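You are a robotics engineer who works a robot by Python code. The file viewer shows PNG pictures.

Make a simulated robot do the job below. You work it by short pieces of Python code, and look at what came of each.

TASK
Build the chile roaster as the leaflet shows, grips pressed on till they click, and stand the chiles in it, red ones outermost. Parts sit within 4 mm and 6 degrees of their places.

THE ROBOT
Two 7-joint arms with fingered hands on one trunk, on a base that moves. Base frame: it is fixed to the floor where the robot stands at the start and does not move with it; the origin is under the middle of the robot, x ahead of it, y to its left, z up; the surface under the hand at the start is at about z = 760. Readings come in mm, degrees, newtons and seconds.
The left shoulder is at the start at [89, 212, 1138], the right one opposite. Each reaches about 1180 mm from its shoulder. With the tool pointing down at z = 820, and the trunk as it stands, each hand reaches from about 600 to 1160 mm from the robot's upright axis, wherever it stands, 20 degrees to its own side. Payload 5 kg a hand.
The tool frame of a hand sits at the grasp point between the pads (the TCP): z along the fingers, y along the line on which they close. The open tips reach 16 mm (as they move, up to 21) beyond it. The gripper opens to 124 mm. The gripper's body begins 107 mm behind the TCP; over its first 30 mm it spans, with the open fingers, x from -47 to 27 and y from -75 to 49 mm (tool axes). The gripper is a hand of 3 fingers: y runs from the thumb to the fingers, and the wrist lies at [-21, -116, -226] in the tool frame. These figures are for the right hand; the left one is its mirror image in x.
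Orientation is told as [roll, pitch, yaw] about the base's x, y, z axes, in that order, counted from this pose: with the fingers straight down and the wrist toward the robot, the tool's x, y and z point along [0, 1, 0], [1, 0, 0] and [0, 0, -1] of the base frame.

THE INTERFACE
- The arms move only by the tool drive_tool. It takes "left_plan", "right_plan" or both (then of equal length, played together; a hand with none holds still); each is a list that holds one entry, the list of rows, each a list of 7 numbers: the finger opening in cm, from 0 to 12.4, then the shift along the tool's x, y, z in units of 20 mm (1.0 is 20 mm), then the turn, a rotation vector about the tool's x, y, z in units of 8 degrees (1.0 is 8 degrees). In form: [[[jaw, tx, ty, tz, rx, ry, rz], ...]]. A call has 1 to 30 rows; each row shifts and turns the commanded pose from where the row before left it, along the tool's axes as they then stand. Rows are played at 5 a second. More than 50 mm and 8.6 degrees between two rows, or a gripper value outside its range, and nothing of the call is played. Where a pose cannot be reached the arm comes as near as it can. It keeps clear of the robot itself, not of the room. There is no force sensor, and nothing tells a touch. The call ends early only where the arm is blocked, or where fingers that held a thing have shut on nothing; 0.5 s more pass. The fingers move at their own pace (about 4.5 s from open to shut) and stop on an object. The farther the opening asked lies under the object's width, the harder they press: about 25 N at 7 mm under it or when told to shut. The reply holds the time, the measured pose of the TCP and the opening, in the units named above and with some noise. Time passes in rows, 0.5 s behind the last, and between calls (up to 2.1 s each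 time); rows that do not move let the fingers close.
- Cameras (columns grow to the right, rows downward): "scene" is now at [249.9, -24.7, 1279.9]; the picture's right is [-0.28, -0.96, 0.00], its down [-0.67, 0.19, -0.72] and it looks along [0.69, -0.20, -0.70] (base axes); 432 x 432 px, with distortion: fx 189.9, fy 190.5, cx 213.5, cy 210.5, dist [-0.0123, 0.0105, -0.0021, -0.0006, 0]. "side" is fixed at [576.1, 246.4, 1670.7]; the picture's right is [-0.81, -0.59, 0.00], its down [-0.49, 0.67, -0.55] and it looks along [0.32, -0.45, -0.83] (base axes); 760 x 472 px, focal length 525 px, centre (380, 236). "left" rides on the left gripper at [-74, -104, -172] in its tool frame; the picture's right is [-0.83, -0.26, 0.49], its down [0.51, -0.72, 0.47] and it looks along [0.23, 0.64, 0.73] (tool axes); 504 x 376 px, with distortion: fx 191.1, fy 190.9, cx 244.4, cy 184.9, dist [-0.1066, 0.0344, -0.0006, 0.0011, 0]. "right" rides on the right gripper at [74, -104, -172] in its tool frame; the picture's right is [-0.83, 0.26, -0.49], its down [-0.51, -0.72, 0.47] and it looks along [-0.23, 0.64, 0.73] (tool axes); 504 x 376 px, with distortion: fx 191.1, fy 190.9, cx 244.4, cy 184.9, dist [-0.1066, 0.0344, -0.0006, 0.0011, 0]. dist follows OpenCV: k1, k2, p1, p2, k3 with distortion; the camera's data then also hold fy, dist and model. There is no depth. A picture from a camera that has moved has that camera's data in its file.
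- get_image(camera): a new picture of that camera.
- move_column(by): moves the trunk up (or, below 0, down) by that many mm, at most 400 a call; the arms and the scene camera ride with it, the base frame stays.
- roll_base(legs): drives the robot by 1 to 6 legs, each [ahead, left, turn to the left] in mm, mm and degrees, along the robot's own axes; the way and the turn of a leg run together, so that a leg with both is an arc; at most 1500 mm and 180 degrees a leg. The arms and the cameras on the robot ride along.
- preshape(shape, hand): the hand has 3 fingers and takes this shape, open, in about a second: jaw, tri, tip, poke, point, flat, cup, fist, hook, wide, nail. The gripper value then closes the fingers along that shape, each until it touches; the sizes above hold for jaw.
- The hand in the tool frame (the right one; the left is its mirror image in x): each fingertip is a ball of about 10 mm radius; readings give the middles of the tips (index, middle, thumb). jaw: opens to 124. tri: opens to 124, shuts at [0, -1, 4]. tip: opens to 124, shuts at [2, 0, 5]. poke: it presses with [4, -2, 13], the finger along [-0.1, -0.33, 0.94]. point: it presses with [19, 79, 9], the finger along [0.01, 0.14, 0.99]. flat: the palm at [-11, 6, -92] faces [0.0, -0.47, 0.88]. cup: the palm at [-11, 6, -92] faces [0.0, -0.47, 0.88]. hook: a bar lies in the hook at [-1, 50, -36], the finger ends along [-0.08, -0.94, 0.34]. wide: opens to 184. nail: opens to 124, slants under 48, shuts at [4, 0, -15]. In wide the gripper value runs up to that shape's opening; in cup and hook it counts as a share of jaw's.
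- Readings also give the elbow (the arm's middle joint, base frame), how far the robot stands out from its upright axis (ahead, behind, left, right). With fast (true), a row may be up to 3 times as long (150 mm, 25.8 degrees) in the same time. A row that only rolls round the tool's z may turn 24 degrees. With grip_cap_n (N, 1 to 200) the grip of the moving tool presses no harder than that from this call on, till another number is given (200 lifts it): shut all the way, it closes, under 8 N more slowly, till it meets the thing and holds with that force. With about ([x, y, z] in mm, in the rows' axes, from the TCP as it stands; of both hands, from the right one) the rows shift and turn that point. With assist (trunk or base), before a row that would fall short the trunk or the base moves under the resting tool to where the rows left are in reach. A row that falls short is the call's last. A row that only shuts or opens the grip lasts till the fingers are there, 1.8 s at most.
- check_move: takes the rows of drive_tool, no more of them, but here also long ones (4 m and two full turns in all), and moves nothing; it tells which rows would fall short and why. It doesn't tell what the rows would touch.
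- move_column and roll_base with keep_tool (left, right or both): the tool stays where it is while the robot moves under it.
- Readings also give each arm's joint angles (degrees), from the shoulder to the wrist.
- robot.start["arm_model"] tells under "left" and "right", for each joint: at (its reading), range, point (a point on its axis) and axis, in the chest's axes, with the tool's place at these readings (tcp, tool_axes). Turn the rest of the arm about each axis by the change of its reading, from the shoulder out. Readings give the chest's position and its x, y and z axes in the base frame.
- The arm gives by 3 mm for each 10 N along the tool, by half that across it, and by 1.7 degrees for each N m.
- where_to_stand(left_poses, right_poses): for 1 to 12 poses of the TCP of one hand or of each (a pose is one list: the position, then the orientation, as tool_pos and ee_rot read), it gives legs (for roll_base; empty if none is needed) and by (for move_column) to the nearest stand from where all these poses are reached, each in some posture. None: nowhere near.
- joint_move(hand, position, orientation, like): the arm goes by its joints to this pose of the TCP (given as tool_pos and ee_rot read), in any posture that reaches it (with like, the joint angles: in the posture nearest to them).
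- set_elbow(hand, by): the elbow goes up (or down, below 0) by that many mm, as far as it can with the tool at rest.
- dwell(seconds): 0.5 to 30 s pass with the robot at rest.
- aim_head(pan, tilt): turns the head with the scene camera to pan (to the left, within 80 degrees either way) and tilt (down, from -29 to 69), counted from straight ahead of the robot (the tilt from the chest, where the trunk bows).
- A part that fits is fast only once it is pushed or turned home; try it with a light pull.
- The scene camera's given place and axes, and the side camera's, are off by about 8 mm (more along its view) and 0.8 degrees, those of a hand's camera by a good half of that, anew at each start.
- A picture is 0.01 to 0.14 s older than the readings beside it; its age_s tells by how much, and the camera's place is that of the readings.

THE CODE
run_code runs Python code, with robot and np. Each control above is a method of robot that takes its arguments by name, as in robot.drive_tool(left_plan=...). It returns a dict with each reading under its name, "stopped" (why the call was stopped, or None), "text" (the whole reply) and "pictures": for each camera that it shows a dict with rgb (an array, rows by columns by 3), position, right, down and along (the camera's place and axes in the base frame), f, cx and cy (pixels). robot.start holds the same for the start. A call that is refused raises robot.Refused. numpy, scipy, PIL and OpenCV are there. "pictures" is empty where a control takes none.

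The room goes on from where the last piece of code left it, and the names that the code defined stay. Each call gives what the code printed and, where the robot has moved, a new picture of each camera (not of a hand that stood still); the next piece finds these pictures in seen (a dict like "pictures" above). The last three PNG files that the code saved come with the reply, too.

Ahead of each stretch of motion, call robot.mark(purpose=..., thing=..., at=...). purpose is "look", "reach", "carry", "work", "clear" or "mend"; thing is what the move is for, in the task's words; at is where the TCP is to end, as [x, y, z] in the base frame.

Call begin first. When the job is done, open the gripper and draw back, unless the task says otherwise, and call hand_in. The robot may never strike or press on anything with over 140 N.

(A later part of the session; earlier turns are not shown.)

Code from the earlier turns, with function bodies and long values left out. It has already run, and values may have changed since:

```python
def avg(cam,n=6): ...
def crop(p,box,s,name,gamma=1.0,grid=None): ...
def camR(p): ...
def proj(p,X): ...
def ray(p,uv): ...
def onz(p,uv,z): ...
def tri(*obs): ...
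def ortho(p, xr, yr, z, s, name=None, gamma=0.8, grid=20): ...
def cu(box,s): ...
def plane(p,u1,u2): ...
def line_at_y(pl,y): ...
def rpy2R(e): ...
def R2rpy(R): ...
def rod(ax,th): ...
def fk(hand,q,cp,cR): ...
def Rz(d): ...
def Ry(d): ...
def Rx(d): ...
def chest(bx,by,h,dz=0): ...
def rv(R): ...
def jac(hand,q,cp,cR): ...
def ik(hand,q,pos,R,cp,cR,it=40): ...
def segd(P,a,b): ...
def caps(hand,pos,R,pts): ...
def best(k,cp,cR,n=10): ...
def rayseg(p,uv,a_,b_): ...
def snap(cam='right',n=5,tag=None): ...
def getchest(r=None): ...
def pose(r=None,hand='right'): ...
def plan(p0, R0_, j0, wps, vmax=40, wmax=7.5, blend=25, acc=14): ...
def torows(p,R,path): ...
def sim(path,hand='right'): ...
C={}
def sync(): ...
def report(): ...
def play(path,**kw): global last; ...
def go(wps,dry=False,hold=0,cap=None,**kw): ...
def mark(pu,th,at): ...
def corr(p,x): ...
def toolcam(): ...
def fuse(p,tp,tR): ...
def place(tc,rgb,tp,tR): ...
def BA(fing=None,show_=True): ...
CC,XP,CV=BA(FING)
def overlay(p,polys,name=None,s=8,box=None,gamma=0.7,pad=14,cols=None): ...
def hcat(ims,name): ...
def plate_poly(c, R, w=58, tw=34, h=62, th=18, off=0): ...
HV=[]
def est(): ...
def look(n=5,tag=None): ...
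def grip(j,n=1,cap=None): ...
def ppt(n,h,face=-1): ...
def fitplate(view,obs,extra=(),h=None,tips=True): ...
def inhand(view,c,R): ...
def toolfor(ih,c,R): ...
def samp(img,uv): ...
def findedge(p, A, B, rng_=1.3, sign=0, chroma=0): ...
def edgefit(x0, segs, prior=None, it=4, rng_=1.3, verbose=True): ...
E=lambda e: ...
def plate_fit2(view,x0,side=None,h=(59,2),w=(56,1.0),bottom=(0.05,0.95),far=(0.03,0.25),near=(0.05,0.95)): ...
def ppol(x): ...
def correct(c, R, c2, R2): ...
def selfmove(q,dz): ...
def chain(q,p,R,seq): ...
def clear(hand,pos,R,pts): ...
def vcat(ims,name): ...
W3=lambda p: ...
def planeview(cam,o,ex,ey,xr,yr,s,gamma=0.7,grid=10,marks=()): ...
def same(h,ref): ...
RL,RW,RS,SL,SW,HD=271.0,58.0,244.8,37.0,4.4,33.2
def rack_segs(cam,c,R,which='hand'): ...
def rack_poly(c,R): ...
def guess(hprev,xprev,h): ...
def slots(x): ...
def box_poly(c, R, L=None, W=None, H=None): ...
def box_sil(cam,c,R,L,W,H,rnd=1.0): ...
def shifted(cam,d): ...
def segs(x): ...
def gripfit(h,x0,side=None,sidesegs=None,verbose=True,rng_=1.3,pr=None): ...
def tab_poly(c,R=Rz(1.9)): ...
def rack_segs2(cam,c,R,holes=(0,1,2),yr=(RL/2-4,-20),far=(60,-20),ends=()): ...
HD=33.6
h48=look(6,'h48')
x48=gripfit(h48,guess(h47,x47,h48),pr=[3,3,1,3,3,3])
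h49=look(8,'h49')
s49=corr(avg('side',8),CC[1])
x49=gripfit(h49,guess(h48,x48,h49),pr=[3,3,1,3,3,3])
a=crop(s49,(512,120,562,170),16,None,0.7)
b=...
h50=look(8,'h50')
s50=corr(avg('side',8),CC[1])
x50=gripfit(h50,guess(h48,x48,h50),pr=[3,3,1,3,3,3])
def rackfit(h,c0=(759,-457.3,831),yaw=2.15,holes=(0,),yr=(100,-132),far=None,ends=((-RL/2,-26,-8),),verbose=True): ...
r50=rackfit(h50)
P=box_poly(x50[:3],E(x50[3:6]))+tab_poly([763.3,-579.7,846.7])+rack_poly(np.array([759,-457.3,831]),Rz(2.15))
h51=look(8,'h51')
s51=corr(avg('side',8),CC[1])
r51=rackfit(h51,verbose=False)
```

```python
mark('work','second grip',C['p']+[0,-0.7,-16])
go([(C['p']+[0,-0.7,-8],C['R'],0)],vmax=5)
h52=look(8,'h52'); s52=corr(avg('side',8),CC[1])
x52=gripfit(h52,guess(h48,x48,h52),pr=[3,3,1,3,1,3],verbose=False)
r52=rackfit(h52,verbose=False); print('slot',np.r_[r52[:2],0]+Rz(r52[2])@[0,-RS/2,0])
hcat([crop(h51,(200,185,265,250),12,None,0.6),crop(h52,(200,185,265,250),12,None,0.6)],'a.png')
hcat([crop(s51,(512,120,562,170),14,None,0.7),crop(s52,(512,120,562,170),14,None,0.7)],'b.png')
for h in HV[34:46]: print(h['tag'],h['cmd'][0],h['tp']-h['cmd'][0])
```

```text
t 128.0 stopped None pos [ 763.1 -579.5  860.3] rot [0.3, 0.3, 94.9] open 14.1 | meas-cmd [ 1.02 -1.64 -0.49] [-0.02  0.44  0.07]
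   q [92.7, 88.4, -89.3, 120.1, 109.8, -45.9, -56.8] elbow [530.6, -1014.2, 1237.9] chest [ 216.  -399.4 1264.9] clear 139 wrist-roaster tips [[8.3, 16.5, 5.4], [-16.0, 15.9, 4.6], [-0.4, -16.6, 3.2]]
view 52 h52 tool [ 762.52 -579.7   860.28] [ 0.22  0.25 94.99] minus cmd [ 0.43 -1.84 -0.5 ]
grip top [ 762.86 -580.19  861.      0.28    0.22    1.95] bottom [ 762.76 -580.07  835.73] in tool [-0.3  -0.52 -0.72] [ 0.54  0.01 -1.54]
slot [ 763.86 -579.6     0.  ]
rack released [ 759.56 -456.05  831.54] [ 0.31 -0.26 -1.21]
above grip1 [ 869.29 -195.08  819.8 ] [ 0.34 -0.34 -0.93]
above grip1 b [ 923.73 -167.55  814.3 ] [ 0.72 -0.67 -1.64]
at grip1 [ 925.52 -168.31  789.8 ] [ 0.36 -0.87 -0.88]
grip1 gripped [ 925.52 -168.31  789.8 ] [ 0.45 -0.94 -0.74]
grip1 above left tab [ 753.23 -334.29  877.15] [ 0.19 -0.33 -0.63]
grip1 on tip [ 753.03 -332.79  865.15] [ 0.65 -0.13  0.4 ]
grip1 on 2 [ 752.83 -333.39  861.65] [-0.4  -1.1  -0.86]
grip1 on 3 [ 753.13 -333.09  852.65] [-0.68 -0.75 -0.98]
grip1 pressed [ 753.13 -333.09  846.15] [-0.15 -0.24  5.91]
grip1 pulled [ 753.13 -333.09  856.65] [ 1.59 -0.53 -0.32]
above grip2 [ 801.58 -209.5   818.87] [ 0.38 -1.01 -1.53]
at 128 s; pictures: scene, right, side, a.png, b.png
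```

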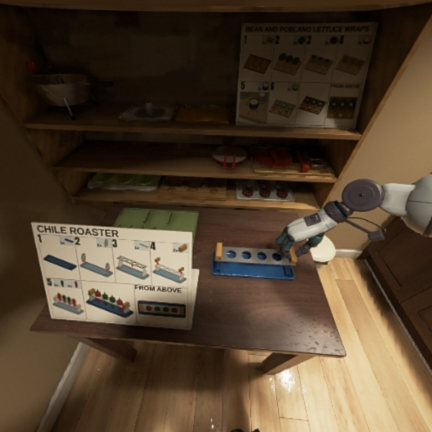

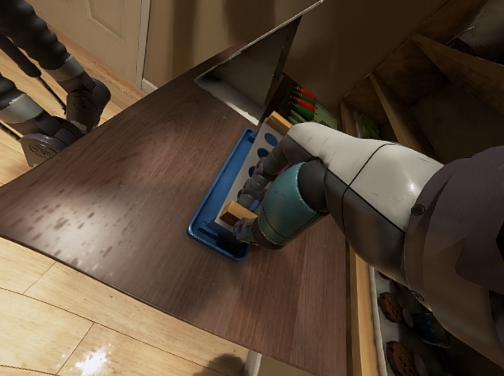

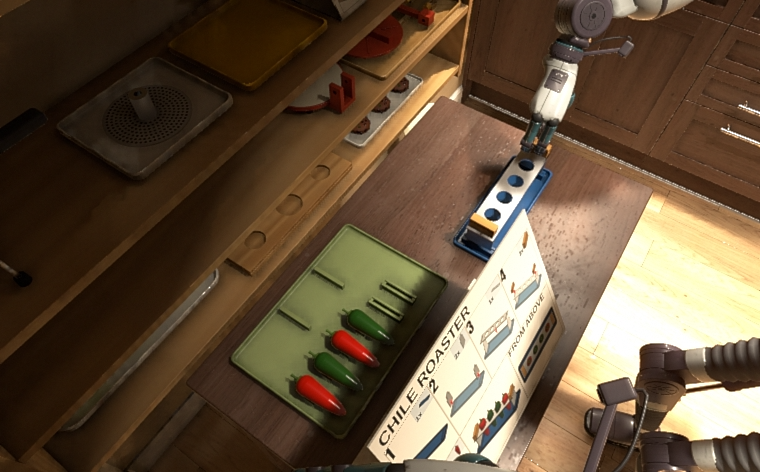

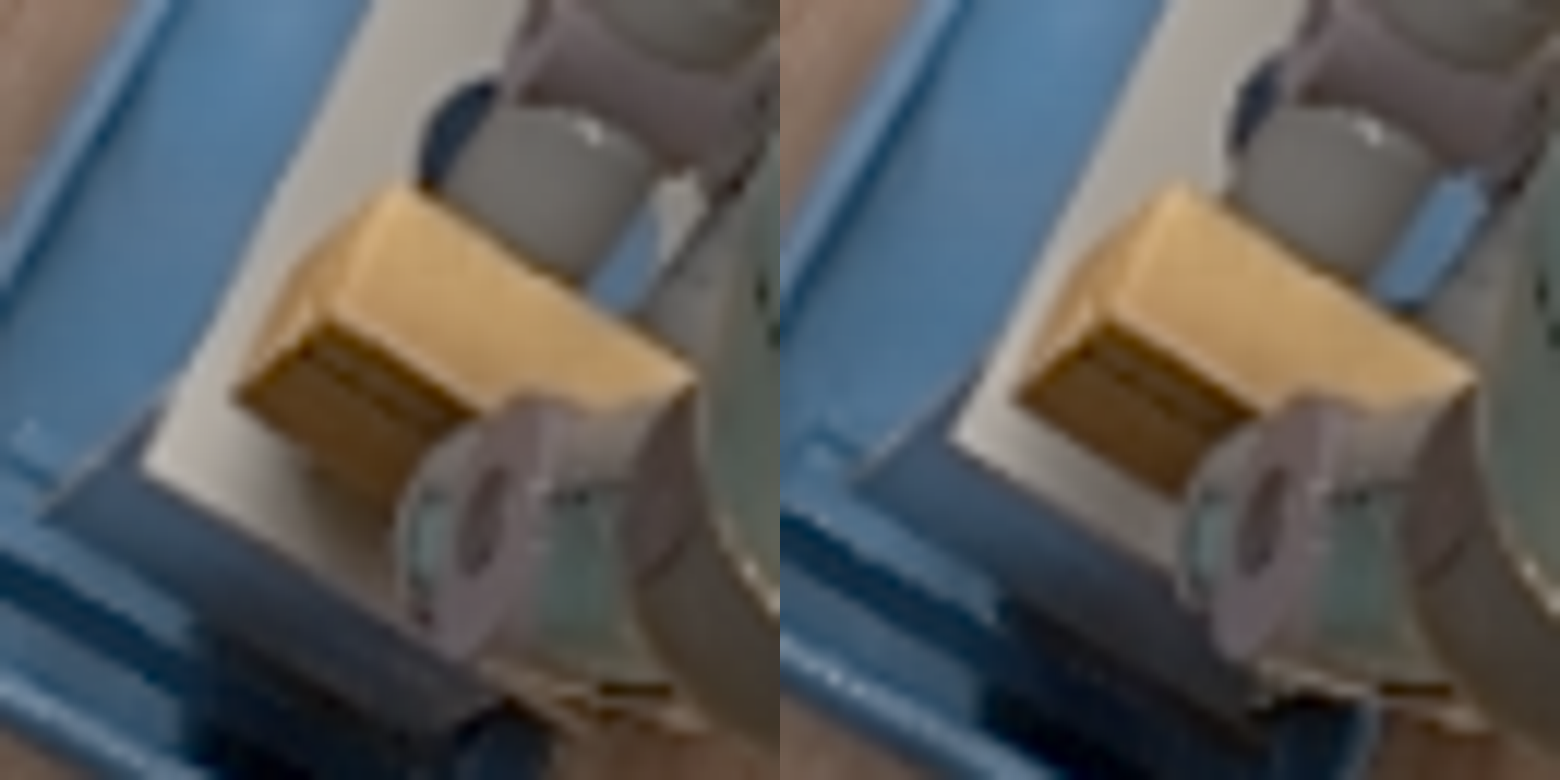

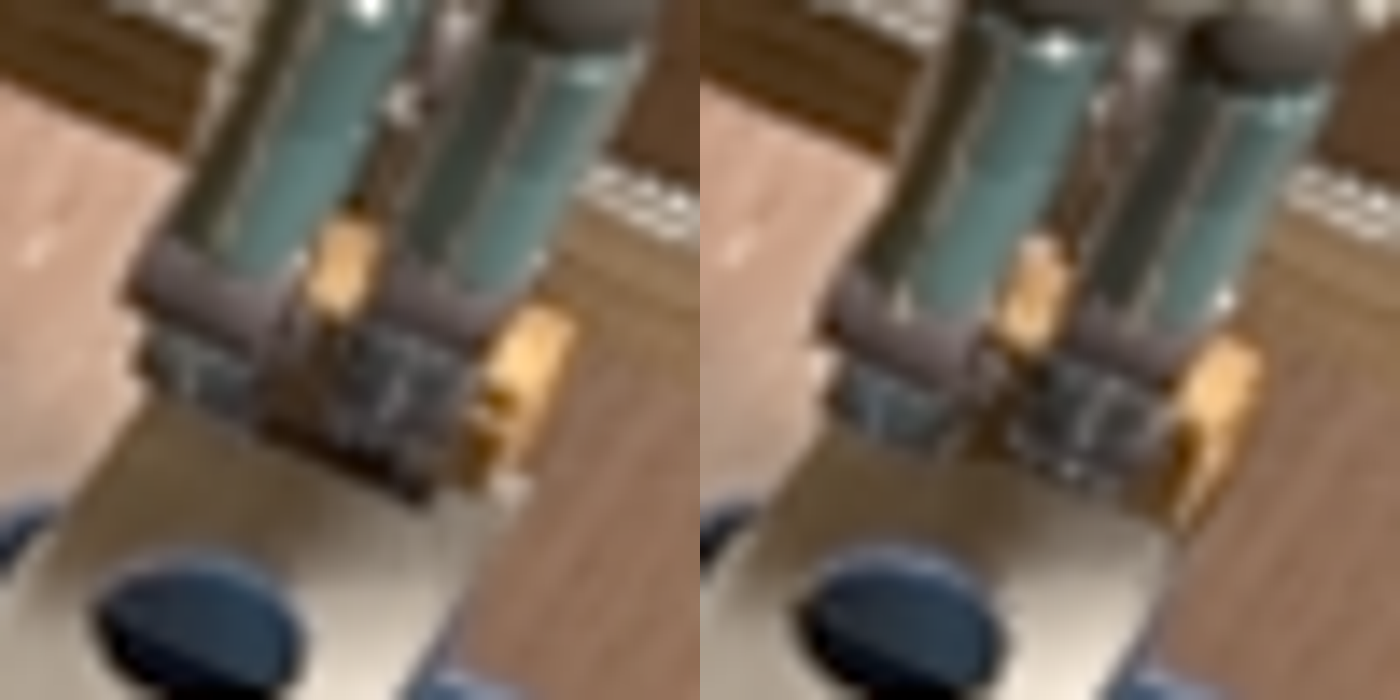

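```python
pseat=C['p']+[0.8,0.2,-4.4]
go([(pseat+[0,0,-6.8],C['R'],0)],vmax=4,hold=2,cap=22)
h53=look(8,'h53'); s53=corr(avg('side',8),CC[1])
x53=gripfit(h53,guess(h48,x48,h53),pr=[3,3,1,3,1,3],verbose=False)
r53=rackfit(h53,verbose=False); print('slot',np.r_[r53[:2],0]+Rz(r53[2])@[0,-RS/2,0],r53)
hcat([crop(h52,(200,185,265,250),12,None,0.6),crop(h53,(200,185,265,250),12,None,0.6)],'a.png')
hcat([crop(s52,(512,120,562,170),14,None,0.7),crop(s53,(512,120,562,170),14,None,0.7)],'b.png')
```

```text
t 129.1 stopped None pos [ 762.3 -578.2  854.6] rot [0.2, 0.2, 95.0] open 13.9 | meas-cmd [-0.58 -0.54  5.01] [0.09 0.34 0.17]
   q [92.0, 87.9, -89.4, 119.7, 109.7, -45.3, -57.2] elbow [532.0, -1014.2, 1234.4] chest [ 214.8 -398.1 1263.8] clear 134 wrist-roaster tips [[7.9, 15.7, 4.7], [-15.9, 14.7, 3.0], [1.1, -17.5, 3.0]]
view 53 h53 tool [ 762.48 -577.98  854.46] [ 0.16  0.21 95.06] minus cmd [-0.4  -0.32  4.88]
grip top [ 762.51 -578.69  856.18    0.18    1.73    2.5 ] bottom [ 761.75 -578.65  830.92] in tool [ 0.03 -0.72 -1.72] [ 0.41  1.58 -1.06]
slot [ 763.79 -578.74    0.  ] [ 759.14 -456.42    2.18]
at 129 s; pictures: scene, right, side, a.png, b.png
```

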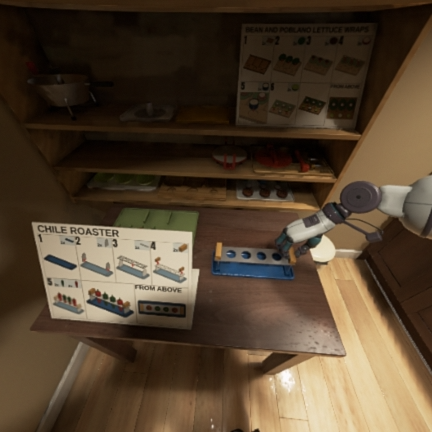

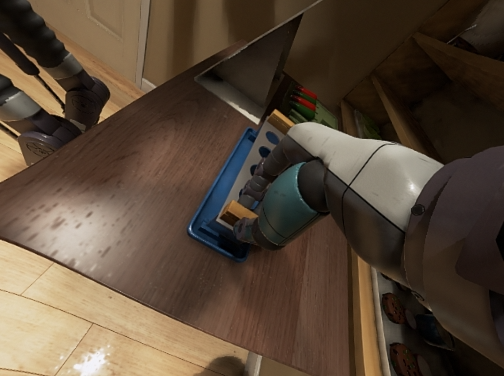

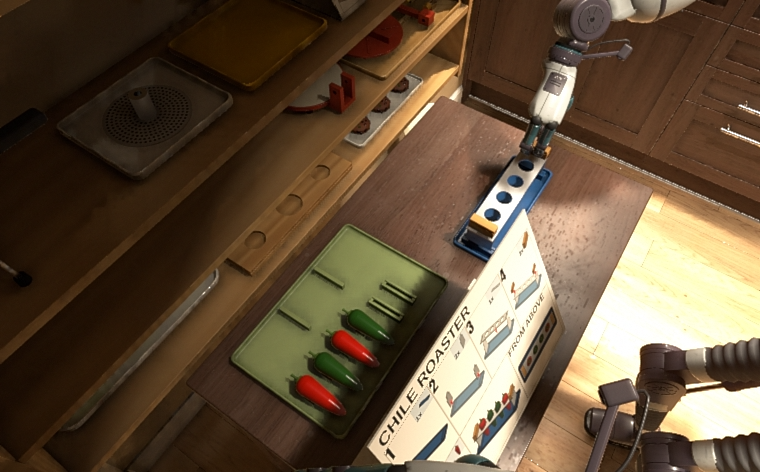

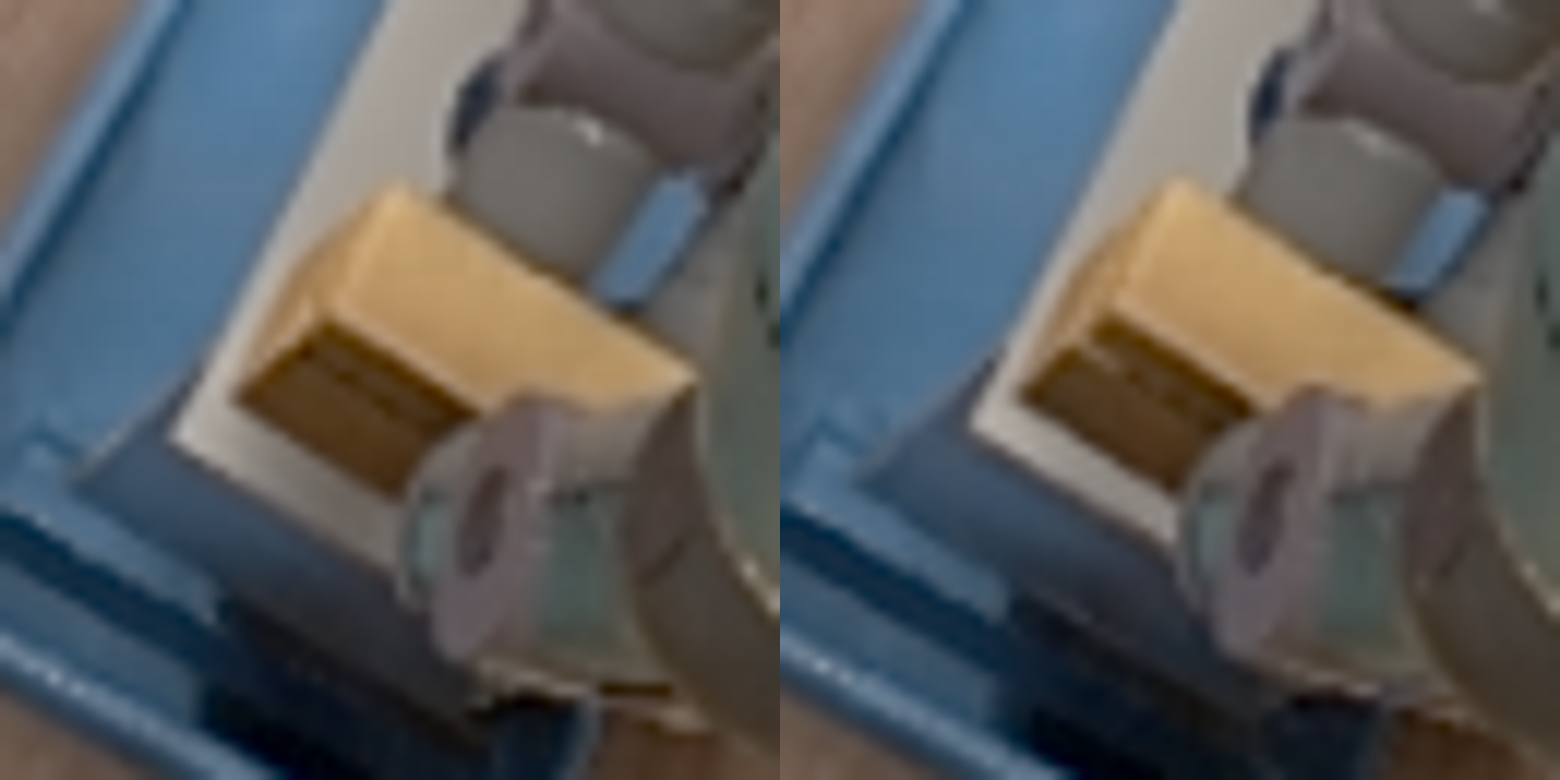

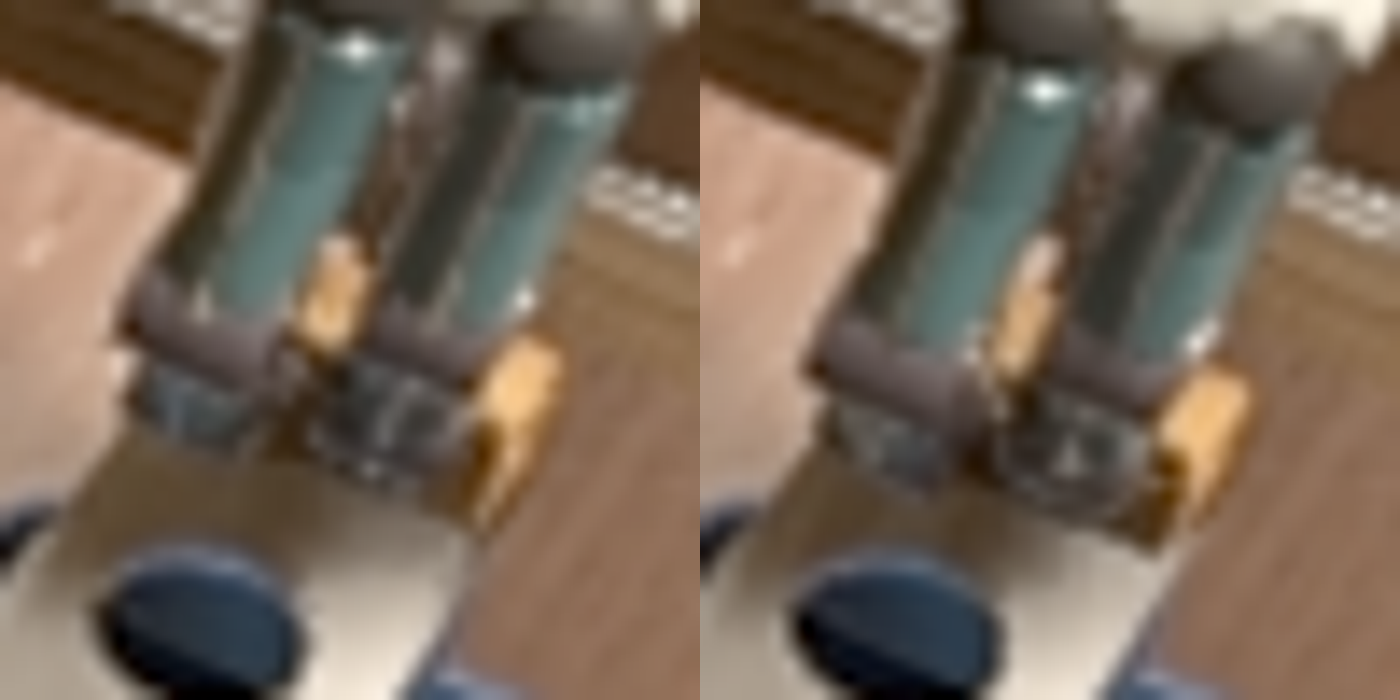

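```python
mark('work','second grip',pseat+[0,0,3])
go([(pseat+[0.3,-0.5,3.0],C['R'],0)],vmax=4,cap=16)
h54=look(8,'h54'); s54=corr(avg('side',8),CC[1])
x54=gripfit(h54,guess(h48,x48,h54),pr=[3,3,1,3,1,3],verbose=False)
hcat([crop(h52,(185,185,265,265),7,None,0.6),crop(h53,(185,185,265,265),7,None,0.6),crop(h54,(185,185,265,265),7,None,0.6)],'a.png')
hcat([crop(s52,(505,130,562,190),10,None,0.7),crop(s53,(505,130,562,190),10,None,0.7),crop(s54,(505,130,562,190),10,None,0.7)],'b.png')
```

```text
t 130.2 stopped None pos [ 763.2 -579.9  858.9] rot [0.3, 0.3, 94.9] open 13.1 | meas-cmd [ 0.02 -1.74 -0.49] [-0.02  0.44  0.07]
   q [92.1, 88.2, -88.9, 119.8, 109.8, -45.8, -57.0] elbow [532.2, -1015.6, 1237.2] chest [ 215.5 -399.5 1264.4] clear 138 wrist-roaster tips [[7.9, 15.7, 4.7], [-14.4, 15.0, 4.6], [0.4, -17.0, 3.5]]
view 54 h54 tool [ 763.57 -579.94  858.53] [ 0.2   0.27 94.95] minus cmd [ 0.39 -1.78 -0.86]
grip top [ 763.84 -581.12  859.34    1.52    0.38    1.71] bottom [ 763.65 -580.46  834.08] in tool [-0.16 -1.2  -0.81] [ 1.8   0.17 -1.74]
at 130 s; pictures: scene, right, side, a.png, b.png
```

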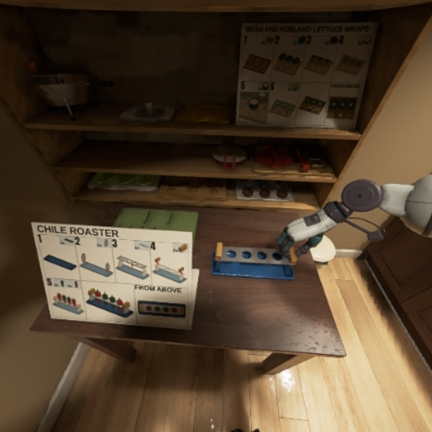

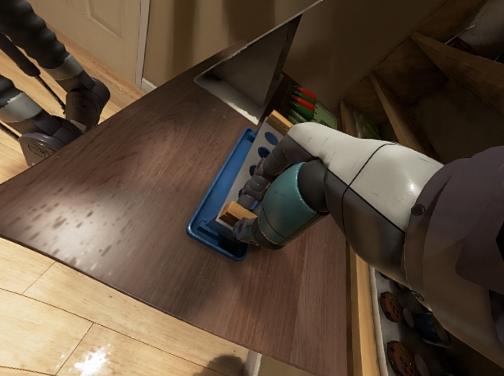

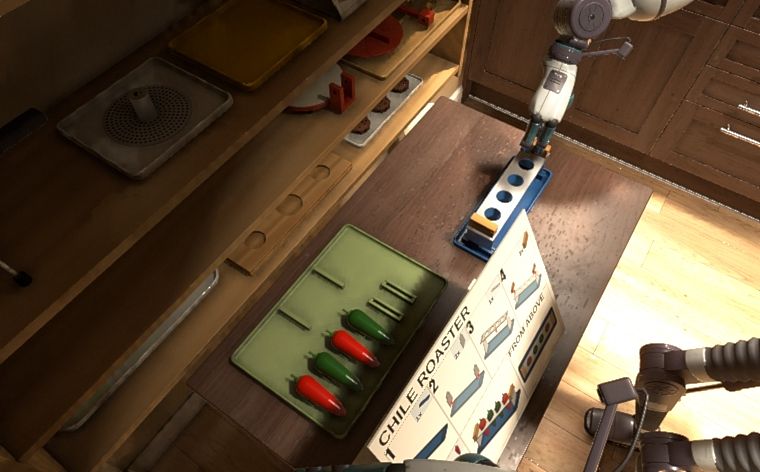

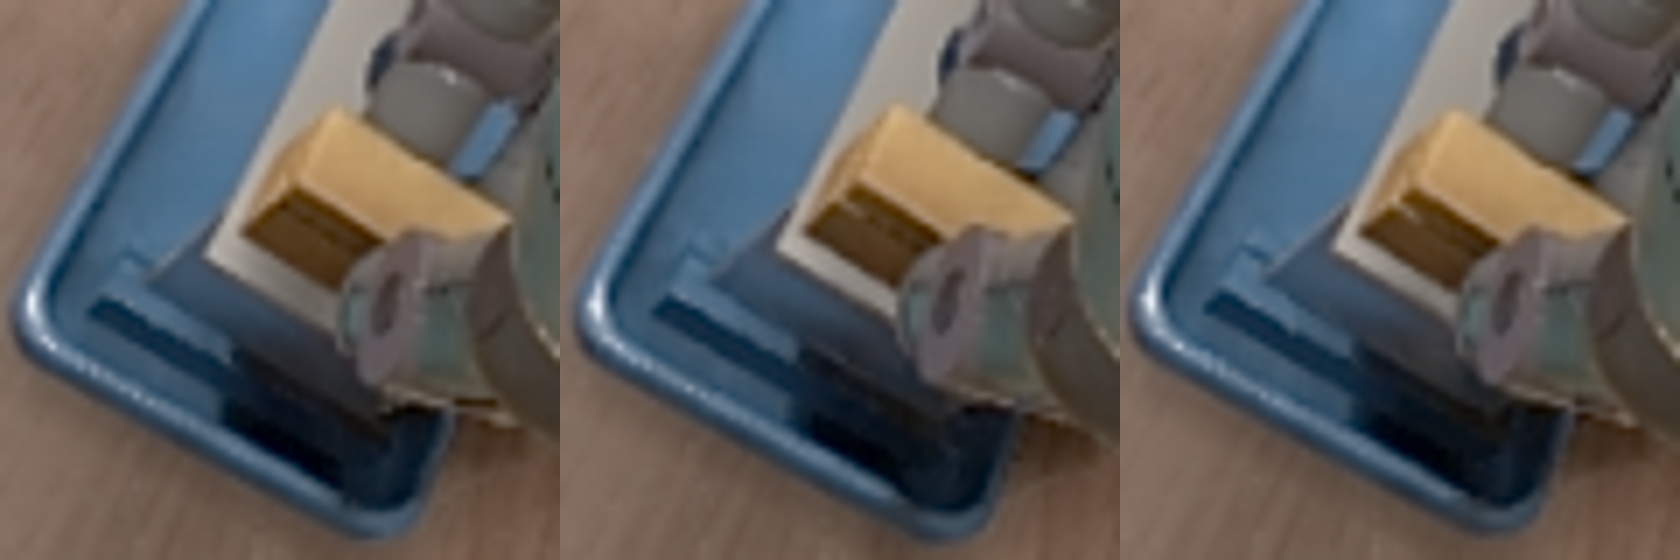

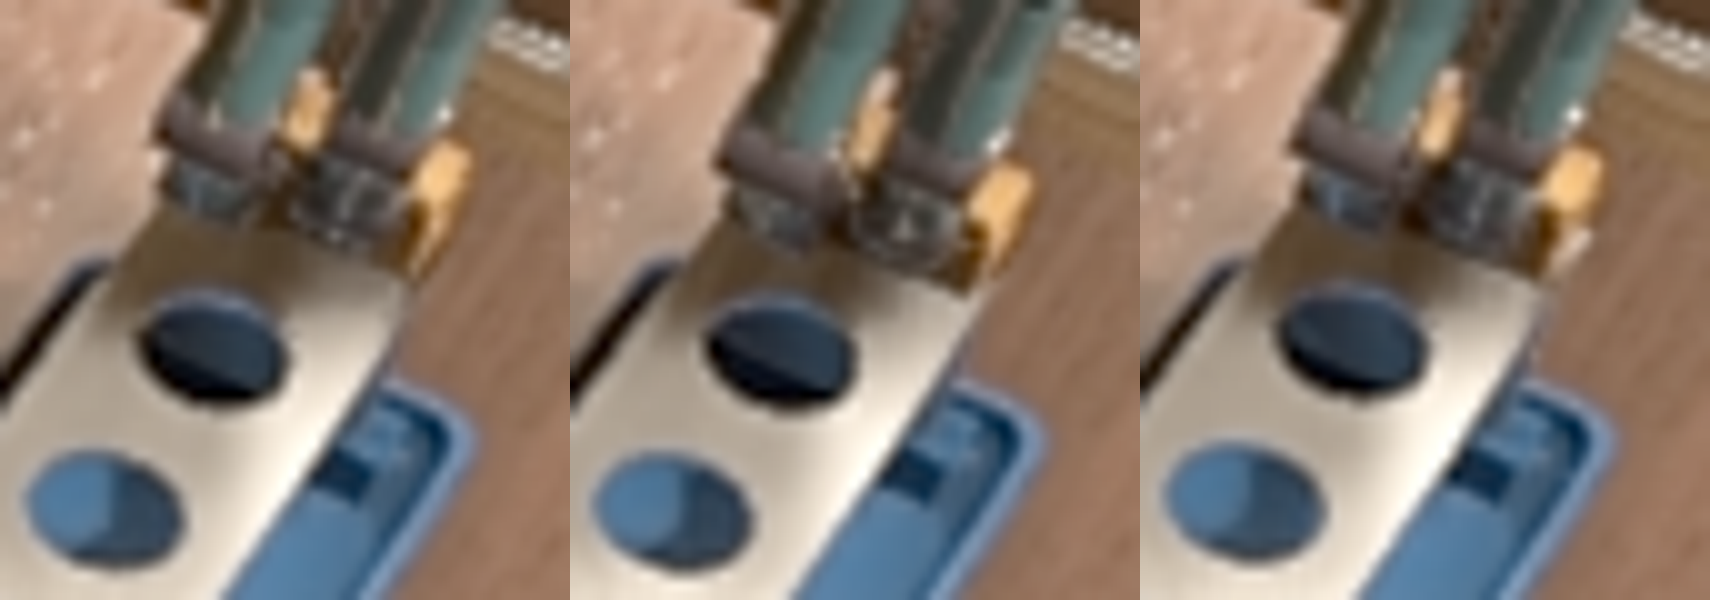

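```python
mark('work','second grip',pseat+[0,0,-1.3])
go([(pseat+[0,0.2,-1.3],C['R'],0)],vmax=4)
mark('clear','second grip',C['p']+[0,0,35])
grip(34,1)
h55=look(8,'h55'); s55=corr(avg('side',8),CC[1])
r55=rackfit(h55,verbose=False); print('slot',np.r_[r55[:2],0]+Rz(r55[2])@[0,-RS/2,0],r55)
hcat([crop(h53,(185,185,265,265),7,None,0.6),crop(h54,(185,185,265,265),7,None,0.6),crop(h55,(185,185,265,265),7,None,0.6)],'a.png')
hcat([crop(s52,(505,130,562,190),10,None,0.7),crop(s54,(505,130,562,190),10,None,0.7),crop(s55,(505,130,562,190),10,None,0.7)],'b.png')
crop(s55,(275,290,415,430),8,'c.png',0.7)
```

```text
t 131.0 stopped None pos [ 762.5 -577.9  855.7] rot [0.2, 0.3, 94.9] open 13.2 | meas-cmd [-0.38 -0.44  0.61] [-0.01  0.34  0.07]
   q [91.8, 88.0, -89.0, 119.8, 109.6, -45.5, -57.0] elbow [531.7, -1013.2, 1234.0] chest [ 215.1 -399.5 1264.5] clear 135 wrist-roaster tips [[7.9, 15.7, 4.7], [-15.5, 15.3, 5.6], [0.4, -17.0, 3.5]]
t 132.4 stopped None pos [ 763.7 -578.7  855. ] rot [0.2, 0.3, 94.9] open 33.8 | meas-cmd [ 0.82 -1.24 -0.09] [-0.01  0.34  0.07]
   q [91.8, 88.0, -89.0, 119.7, 109.6, -45.5, -57.0] elbow [534.3, -1010.6, 1234.9] chest [ 215.5 -399.5 1264.5] clear 134 wrist-roaster tips [[8.7, 27.6, 5.0], [-15.7, 26.7, 4.8], [0.9, -27.1, 2.8]]
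view 55 h55 tool [ 763.81 -578.46  855.  ] [ 0.18  0.32 94.95] minus cmd [ 0.92 -1.   -0.09]
slot [ 763.79 -578.81    0.  ] [ 759.34 -456.49    2.08]
at 132 s; pictures: scene, right, side, a.png, b.png, c.png
```

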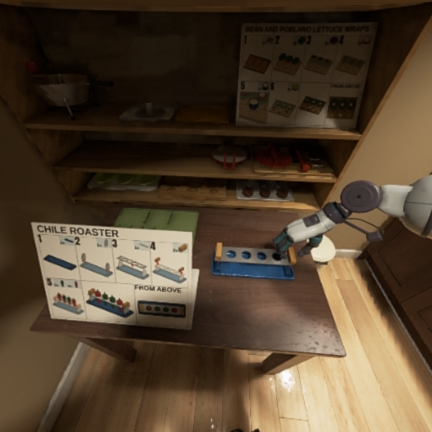

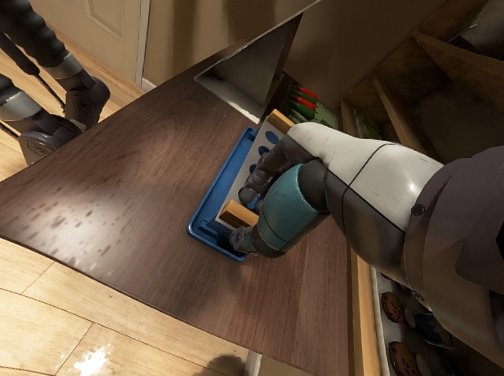

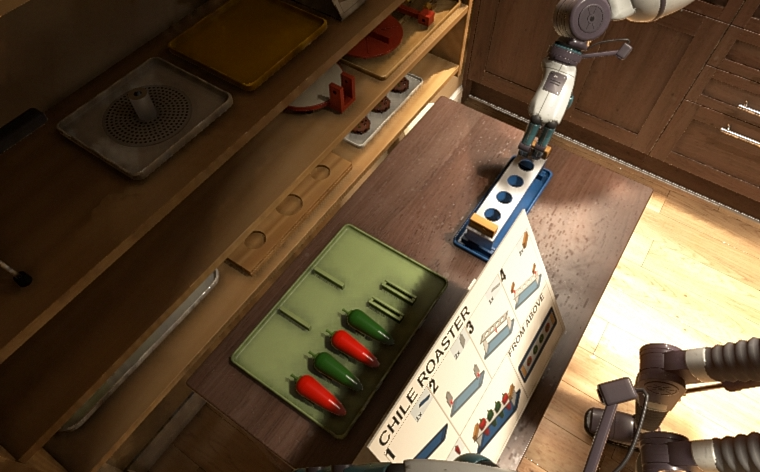

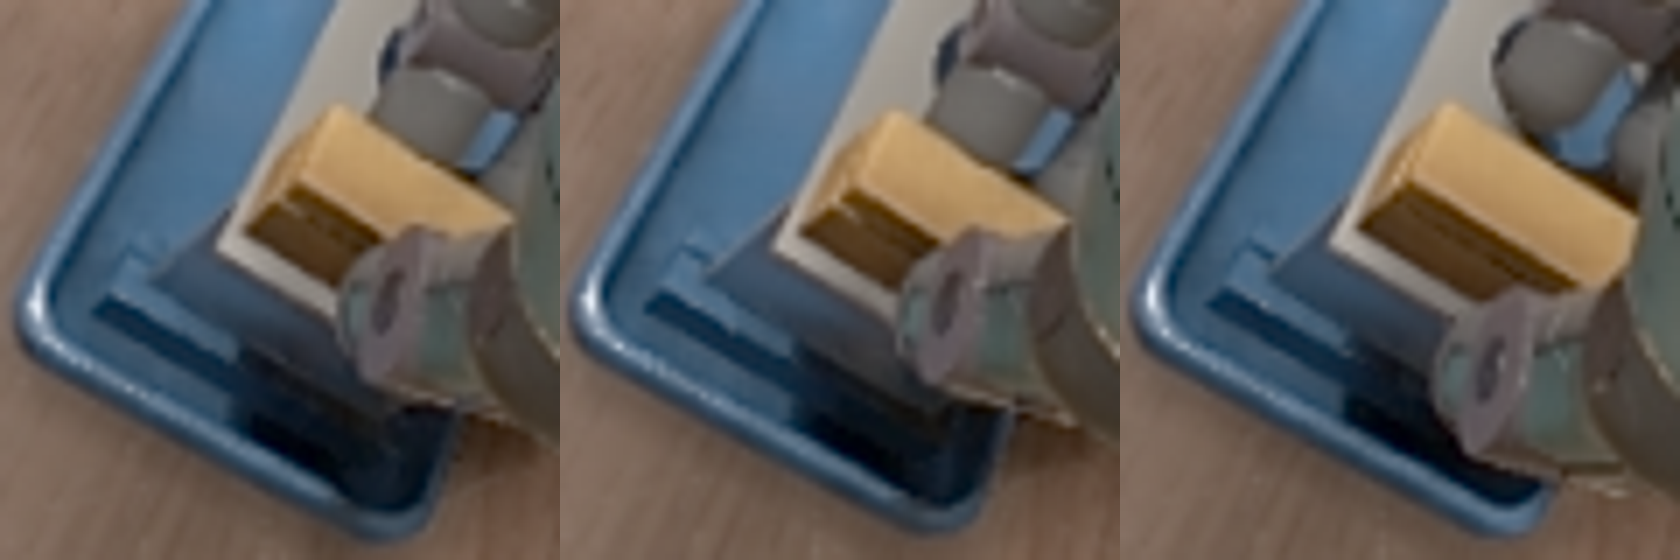

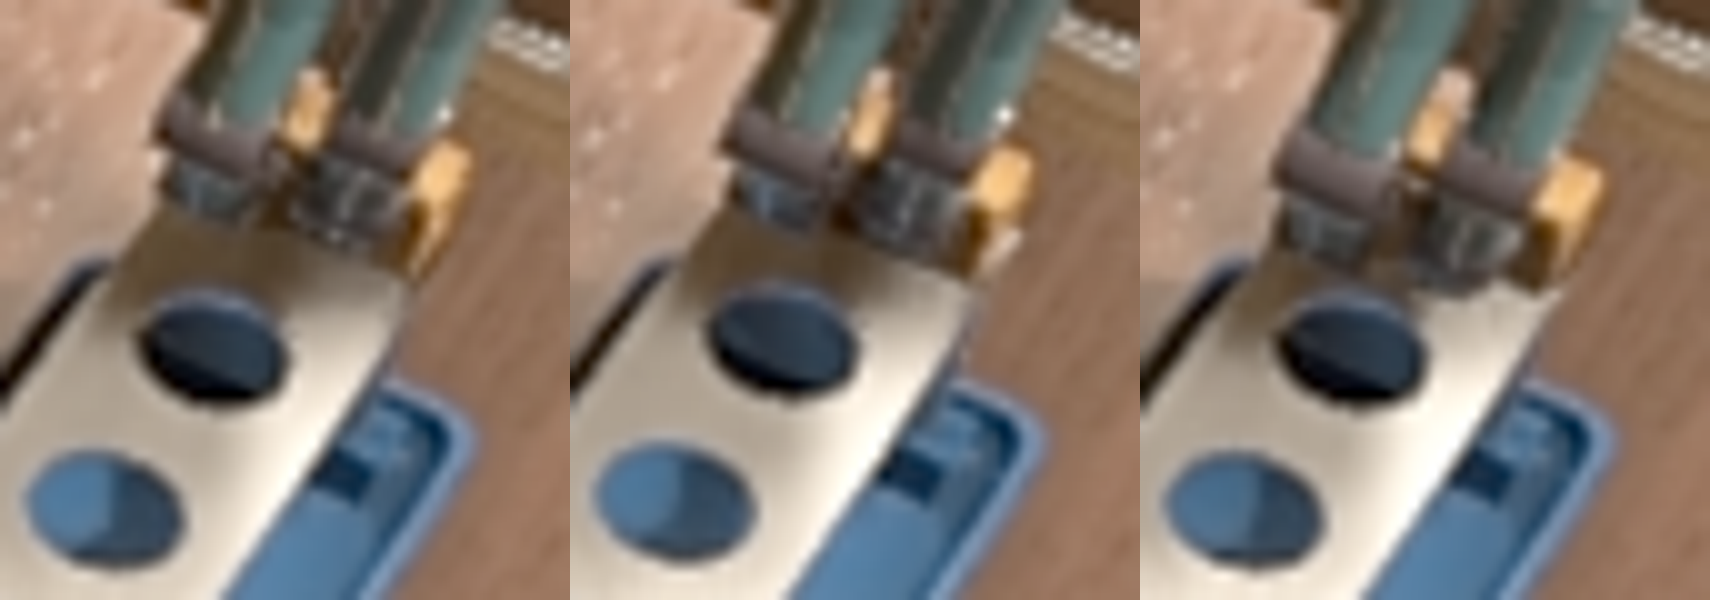

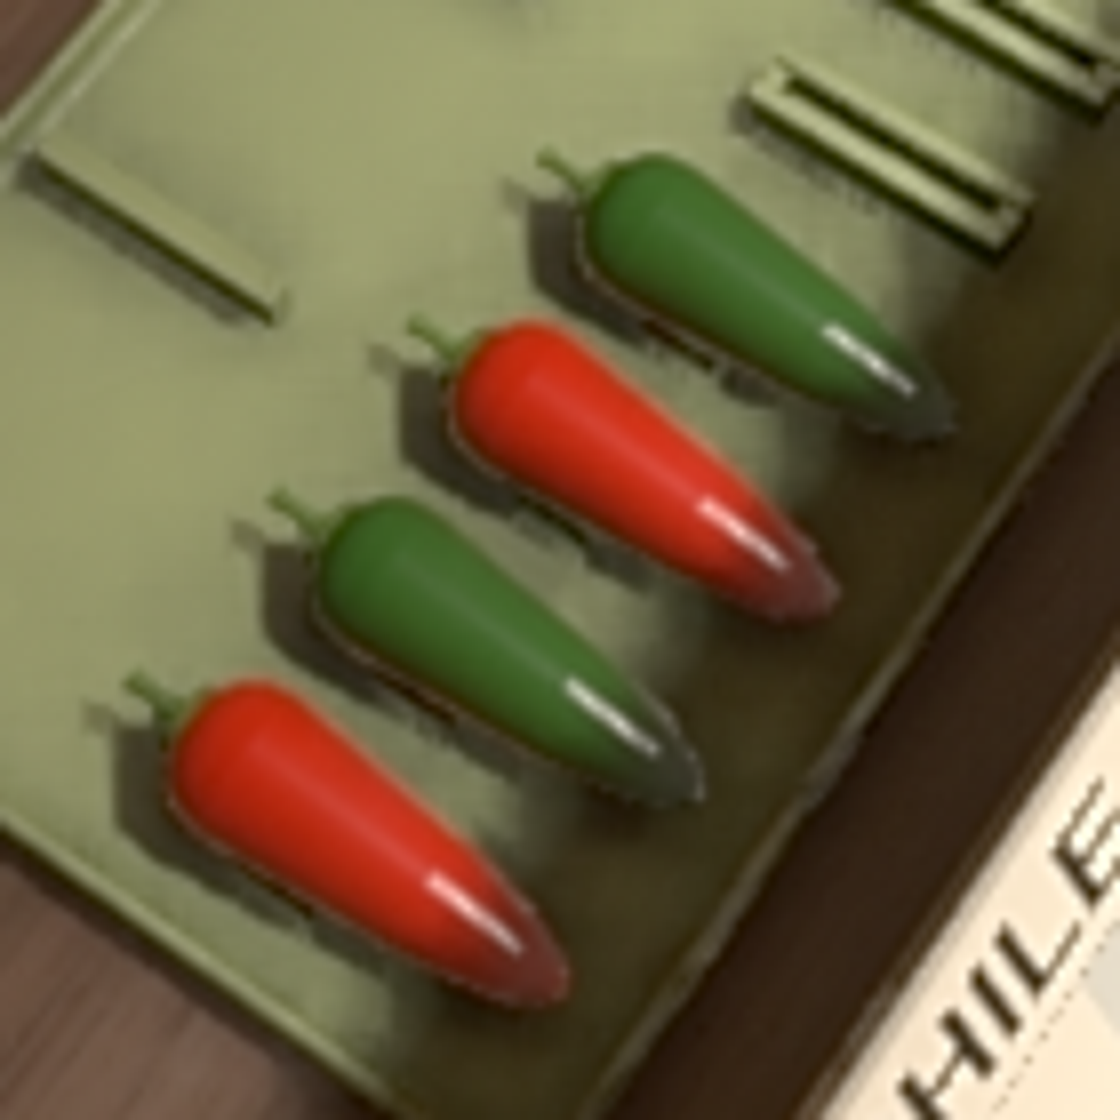

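```python
for i,h in enumerate(HV):
    uv=proj(h,np.array([820,20,785.])); print(i,h['tag'],h['position'].round(),np.round(uv),round(np.linalg.norm(h['position']-[820,20,785])))
a=ortho(s55,(740,900),(-100,140),785,5,None,0.7,10)
a.save('a.png')
```

```text
0 at plate B open [ 751. -267. 1010.] [260. 152.] 371
1 plate B gripped [ 752. -267. 1010.] [260. 152.] 371
2 plate B lifted [ 750. -266. 1051.] [249. 164.] 397
3 B above slotR [ 677. -700. 1024.] [275.  95.] 772
4 B above slotR cap10 [ 677. -699. 1024.] [275.  95.] 771
5 B above slotR settled [ 677. -699. 1024.] [275.  95.] 771
6 B just above slotR [ 699. -717. 1016.] [293. 112.] 782
7 B entering [ 693. -716. 1006.] [289. 109.] 779
8 B down [ 692. -715.  995.] [291. 107.] 775
9 B seated [ 692. -716.  994.] [291. 107.] 775
10 B released [ 688. -707. 1059.] [276. 109.] 788
11 at A open [ 748. -237.  990.] [253. 173.] 337
12 A gripped [ 748. -237.  990.] [253. 173.] 337
13 A above slotL [ 684. -470. 1016.] [284. 139.] 558
14 A just above [ 682. -477. 1002.] [280. 142.] 559
15 A seated [ 682. -477.  984.] [284. 137.] 552
16 A released [ 676. -468. 1049.] [268. 145.] 573
17 above rack [ 819.   37. 1014.] [145. 303.] 230
18 at rack open [821.  37. 968.] [147. 308.] 184
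19 rack gripped [821.  37. 968.] [147. 308.] 184
20 rack slipped [821.  36. 995.] [144. 307.] 211
21 at rack open 2 [811.  35. 959.] [150. 301.] 175
22 rack gripped 2 [811.  35. 959.] [150. 302.] 175
23 rack let down [809.  35. 961.] [151. 300.] 177
24 rack gripped 3 [807.  30. 962.] [146. 293.] 178
25 rack lift 5 [807.  29. 967.] [145. 293.] 182
26 rack lift 17 [808.  29. 979.] [144. 295.] 195
27 rack behind tabs [ 698. -387. 1043.] [-616. -188.] 497
28 rack above left tab [ 639. -387. 1036.] [-227.  -82.] 511
29 rack left near [ 640. -380. 1029.] [-365. -182.] 502
30 rack left engaged [ 637. -376. 1023.] [-343. -178.] 497
31 rack right engaging [ 638. -376. 1018.] [-371. -201.] 495
32 rack both [ 639. -381. 1014.] [-369. -193.] 496
33 rack down [ 638. -385. 1010.] [-288. -134.] 498
34 rack released [ 637. -389. 1009.] [-260. -121.] 500
35 above grip1 [ 754. -282.  993.] [203. 109.] 373
36 above grip1 b [ 836. -282.  987.] [203. 108.] 364
37 at grip1 [ 838. -283.  964.] [207.  97.] 353
38 grip1 gripped [ 838. -284.  964.] [207.  97.] 353
39 grip1 above left tab [ 686. -461. 1052.] [285. 142.] 566
40 grip1 on tip [ 686. -459. 1041.] [287. 139.] 560
41 grip1 on 2 [ 685. -461. 1037.] [288. 138.] 559
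42 grip1 on 3 [ 685. -460. 1027.] [290. 136.] 555
43 grip1 pressed [ 685. -460. 1027.] [290. 137.] 554
44 grip1 pulled [ 687. -460. 1032.] [289. 137.] 556
45 above grip2 [ 719. -313. 1002.] [270. 126.] 410
46 h46 [ 719. -313. 1002.] [270. 126.] 410
47 h47 [ 719. -314.  976.] [277. 117.] 398
48 h48 [ 720. -317. 1004.] [269. 125.] 414
49 h49 [ 700. -701. 1062.] [299. 104.] 781
50 h50 [ 701. -699. 1054.] [302. 104.] 777
51 h51 [ 700. -699. 1048.] [303. 103.] 775
52 h52 [ 700. -700. 1041.] [304. 101.] 774
53 h53 [ 700. -699. 1035.] [305. 101.] 771
54 h54 [ 701. -701. 1040.] [304. 101.] 774
55 h55 [ 701. -699. 1036.] [305. 100.] 771
at 132 s; pictures: a.png
```

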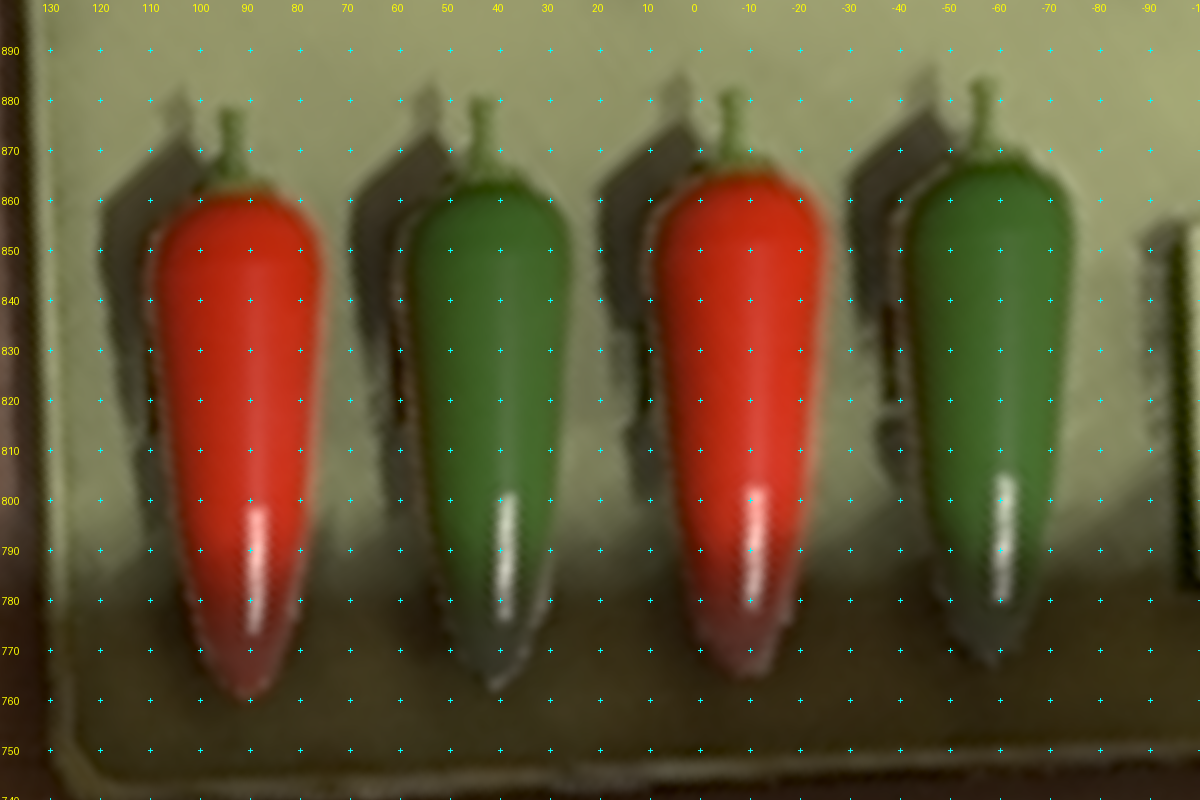

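```python
ortho(HV[18],(740,900),(-100,140),785,5,'a.png',0.6,10)
crop(HV[12],(205,125,325,235),9,'b.png',0.55)
crop(HV[37],(150,50,270,160),9,'c.png',0.55)
```

```text
at 132 s; pictures: a.png, b.png, c.png
```

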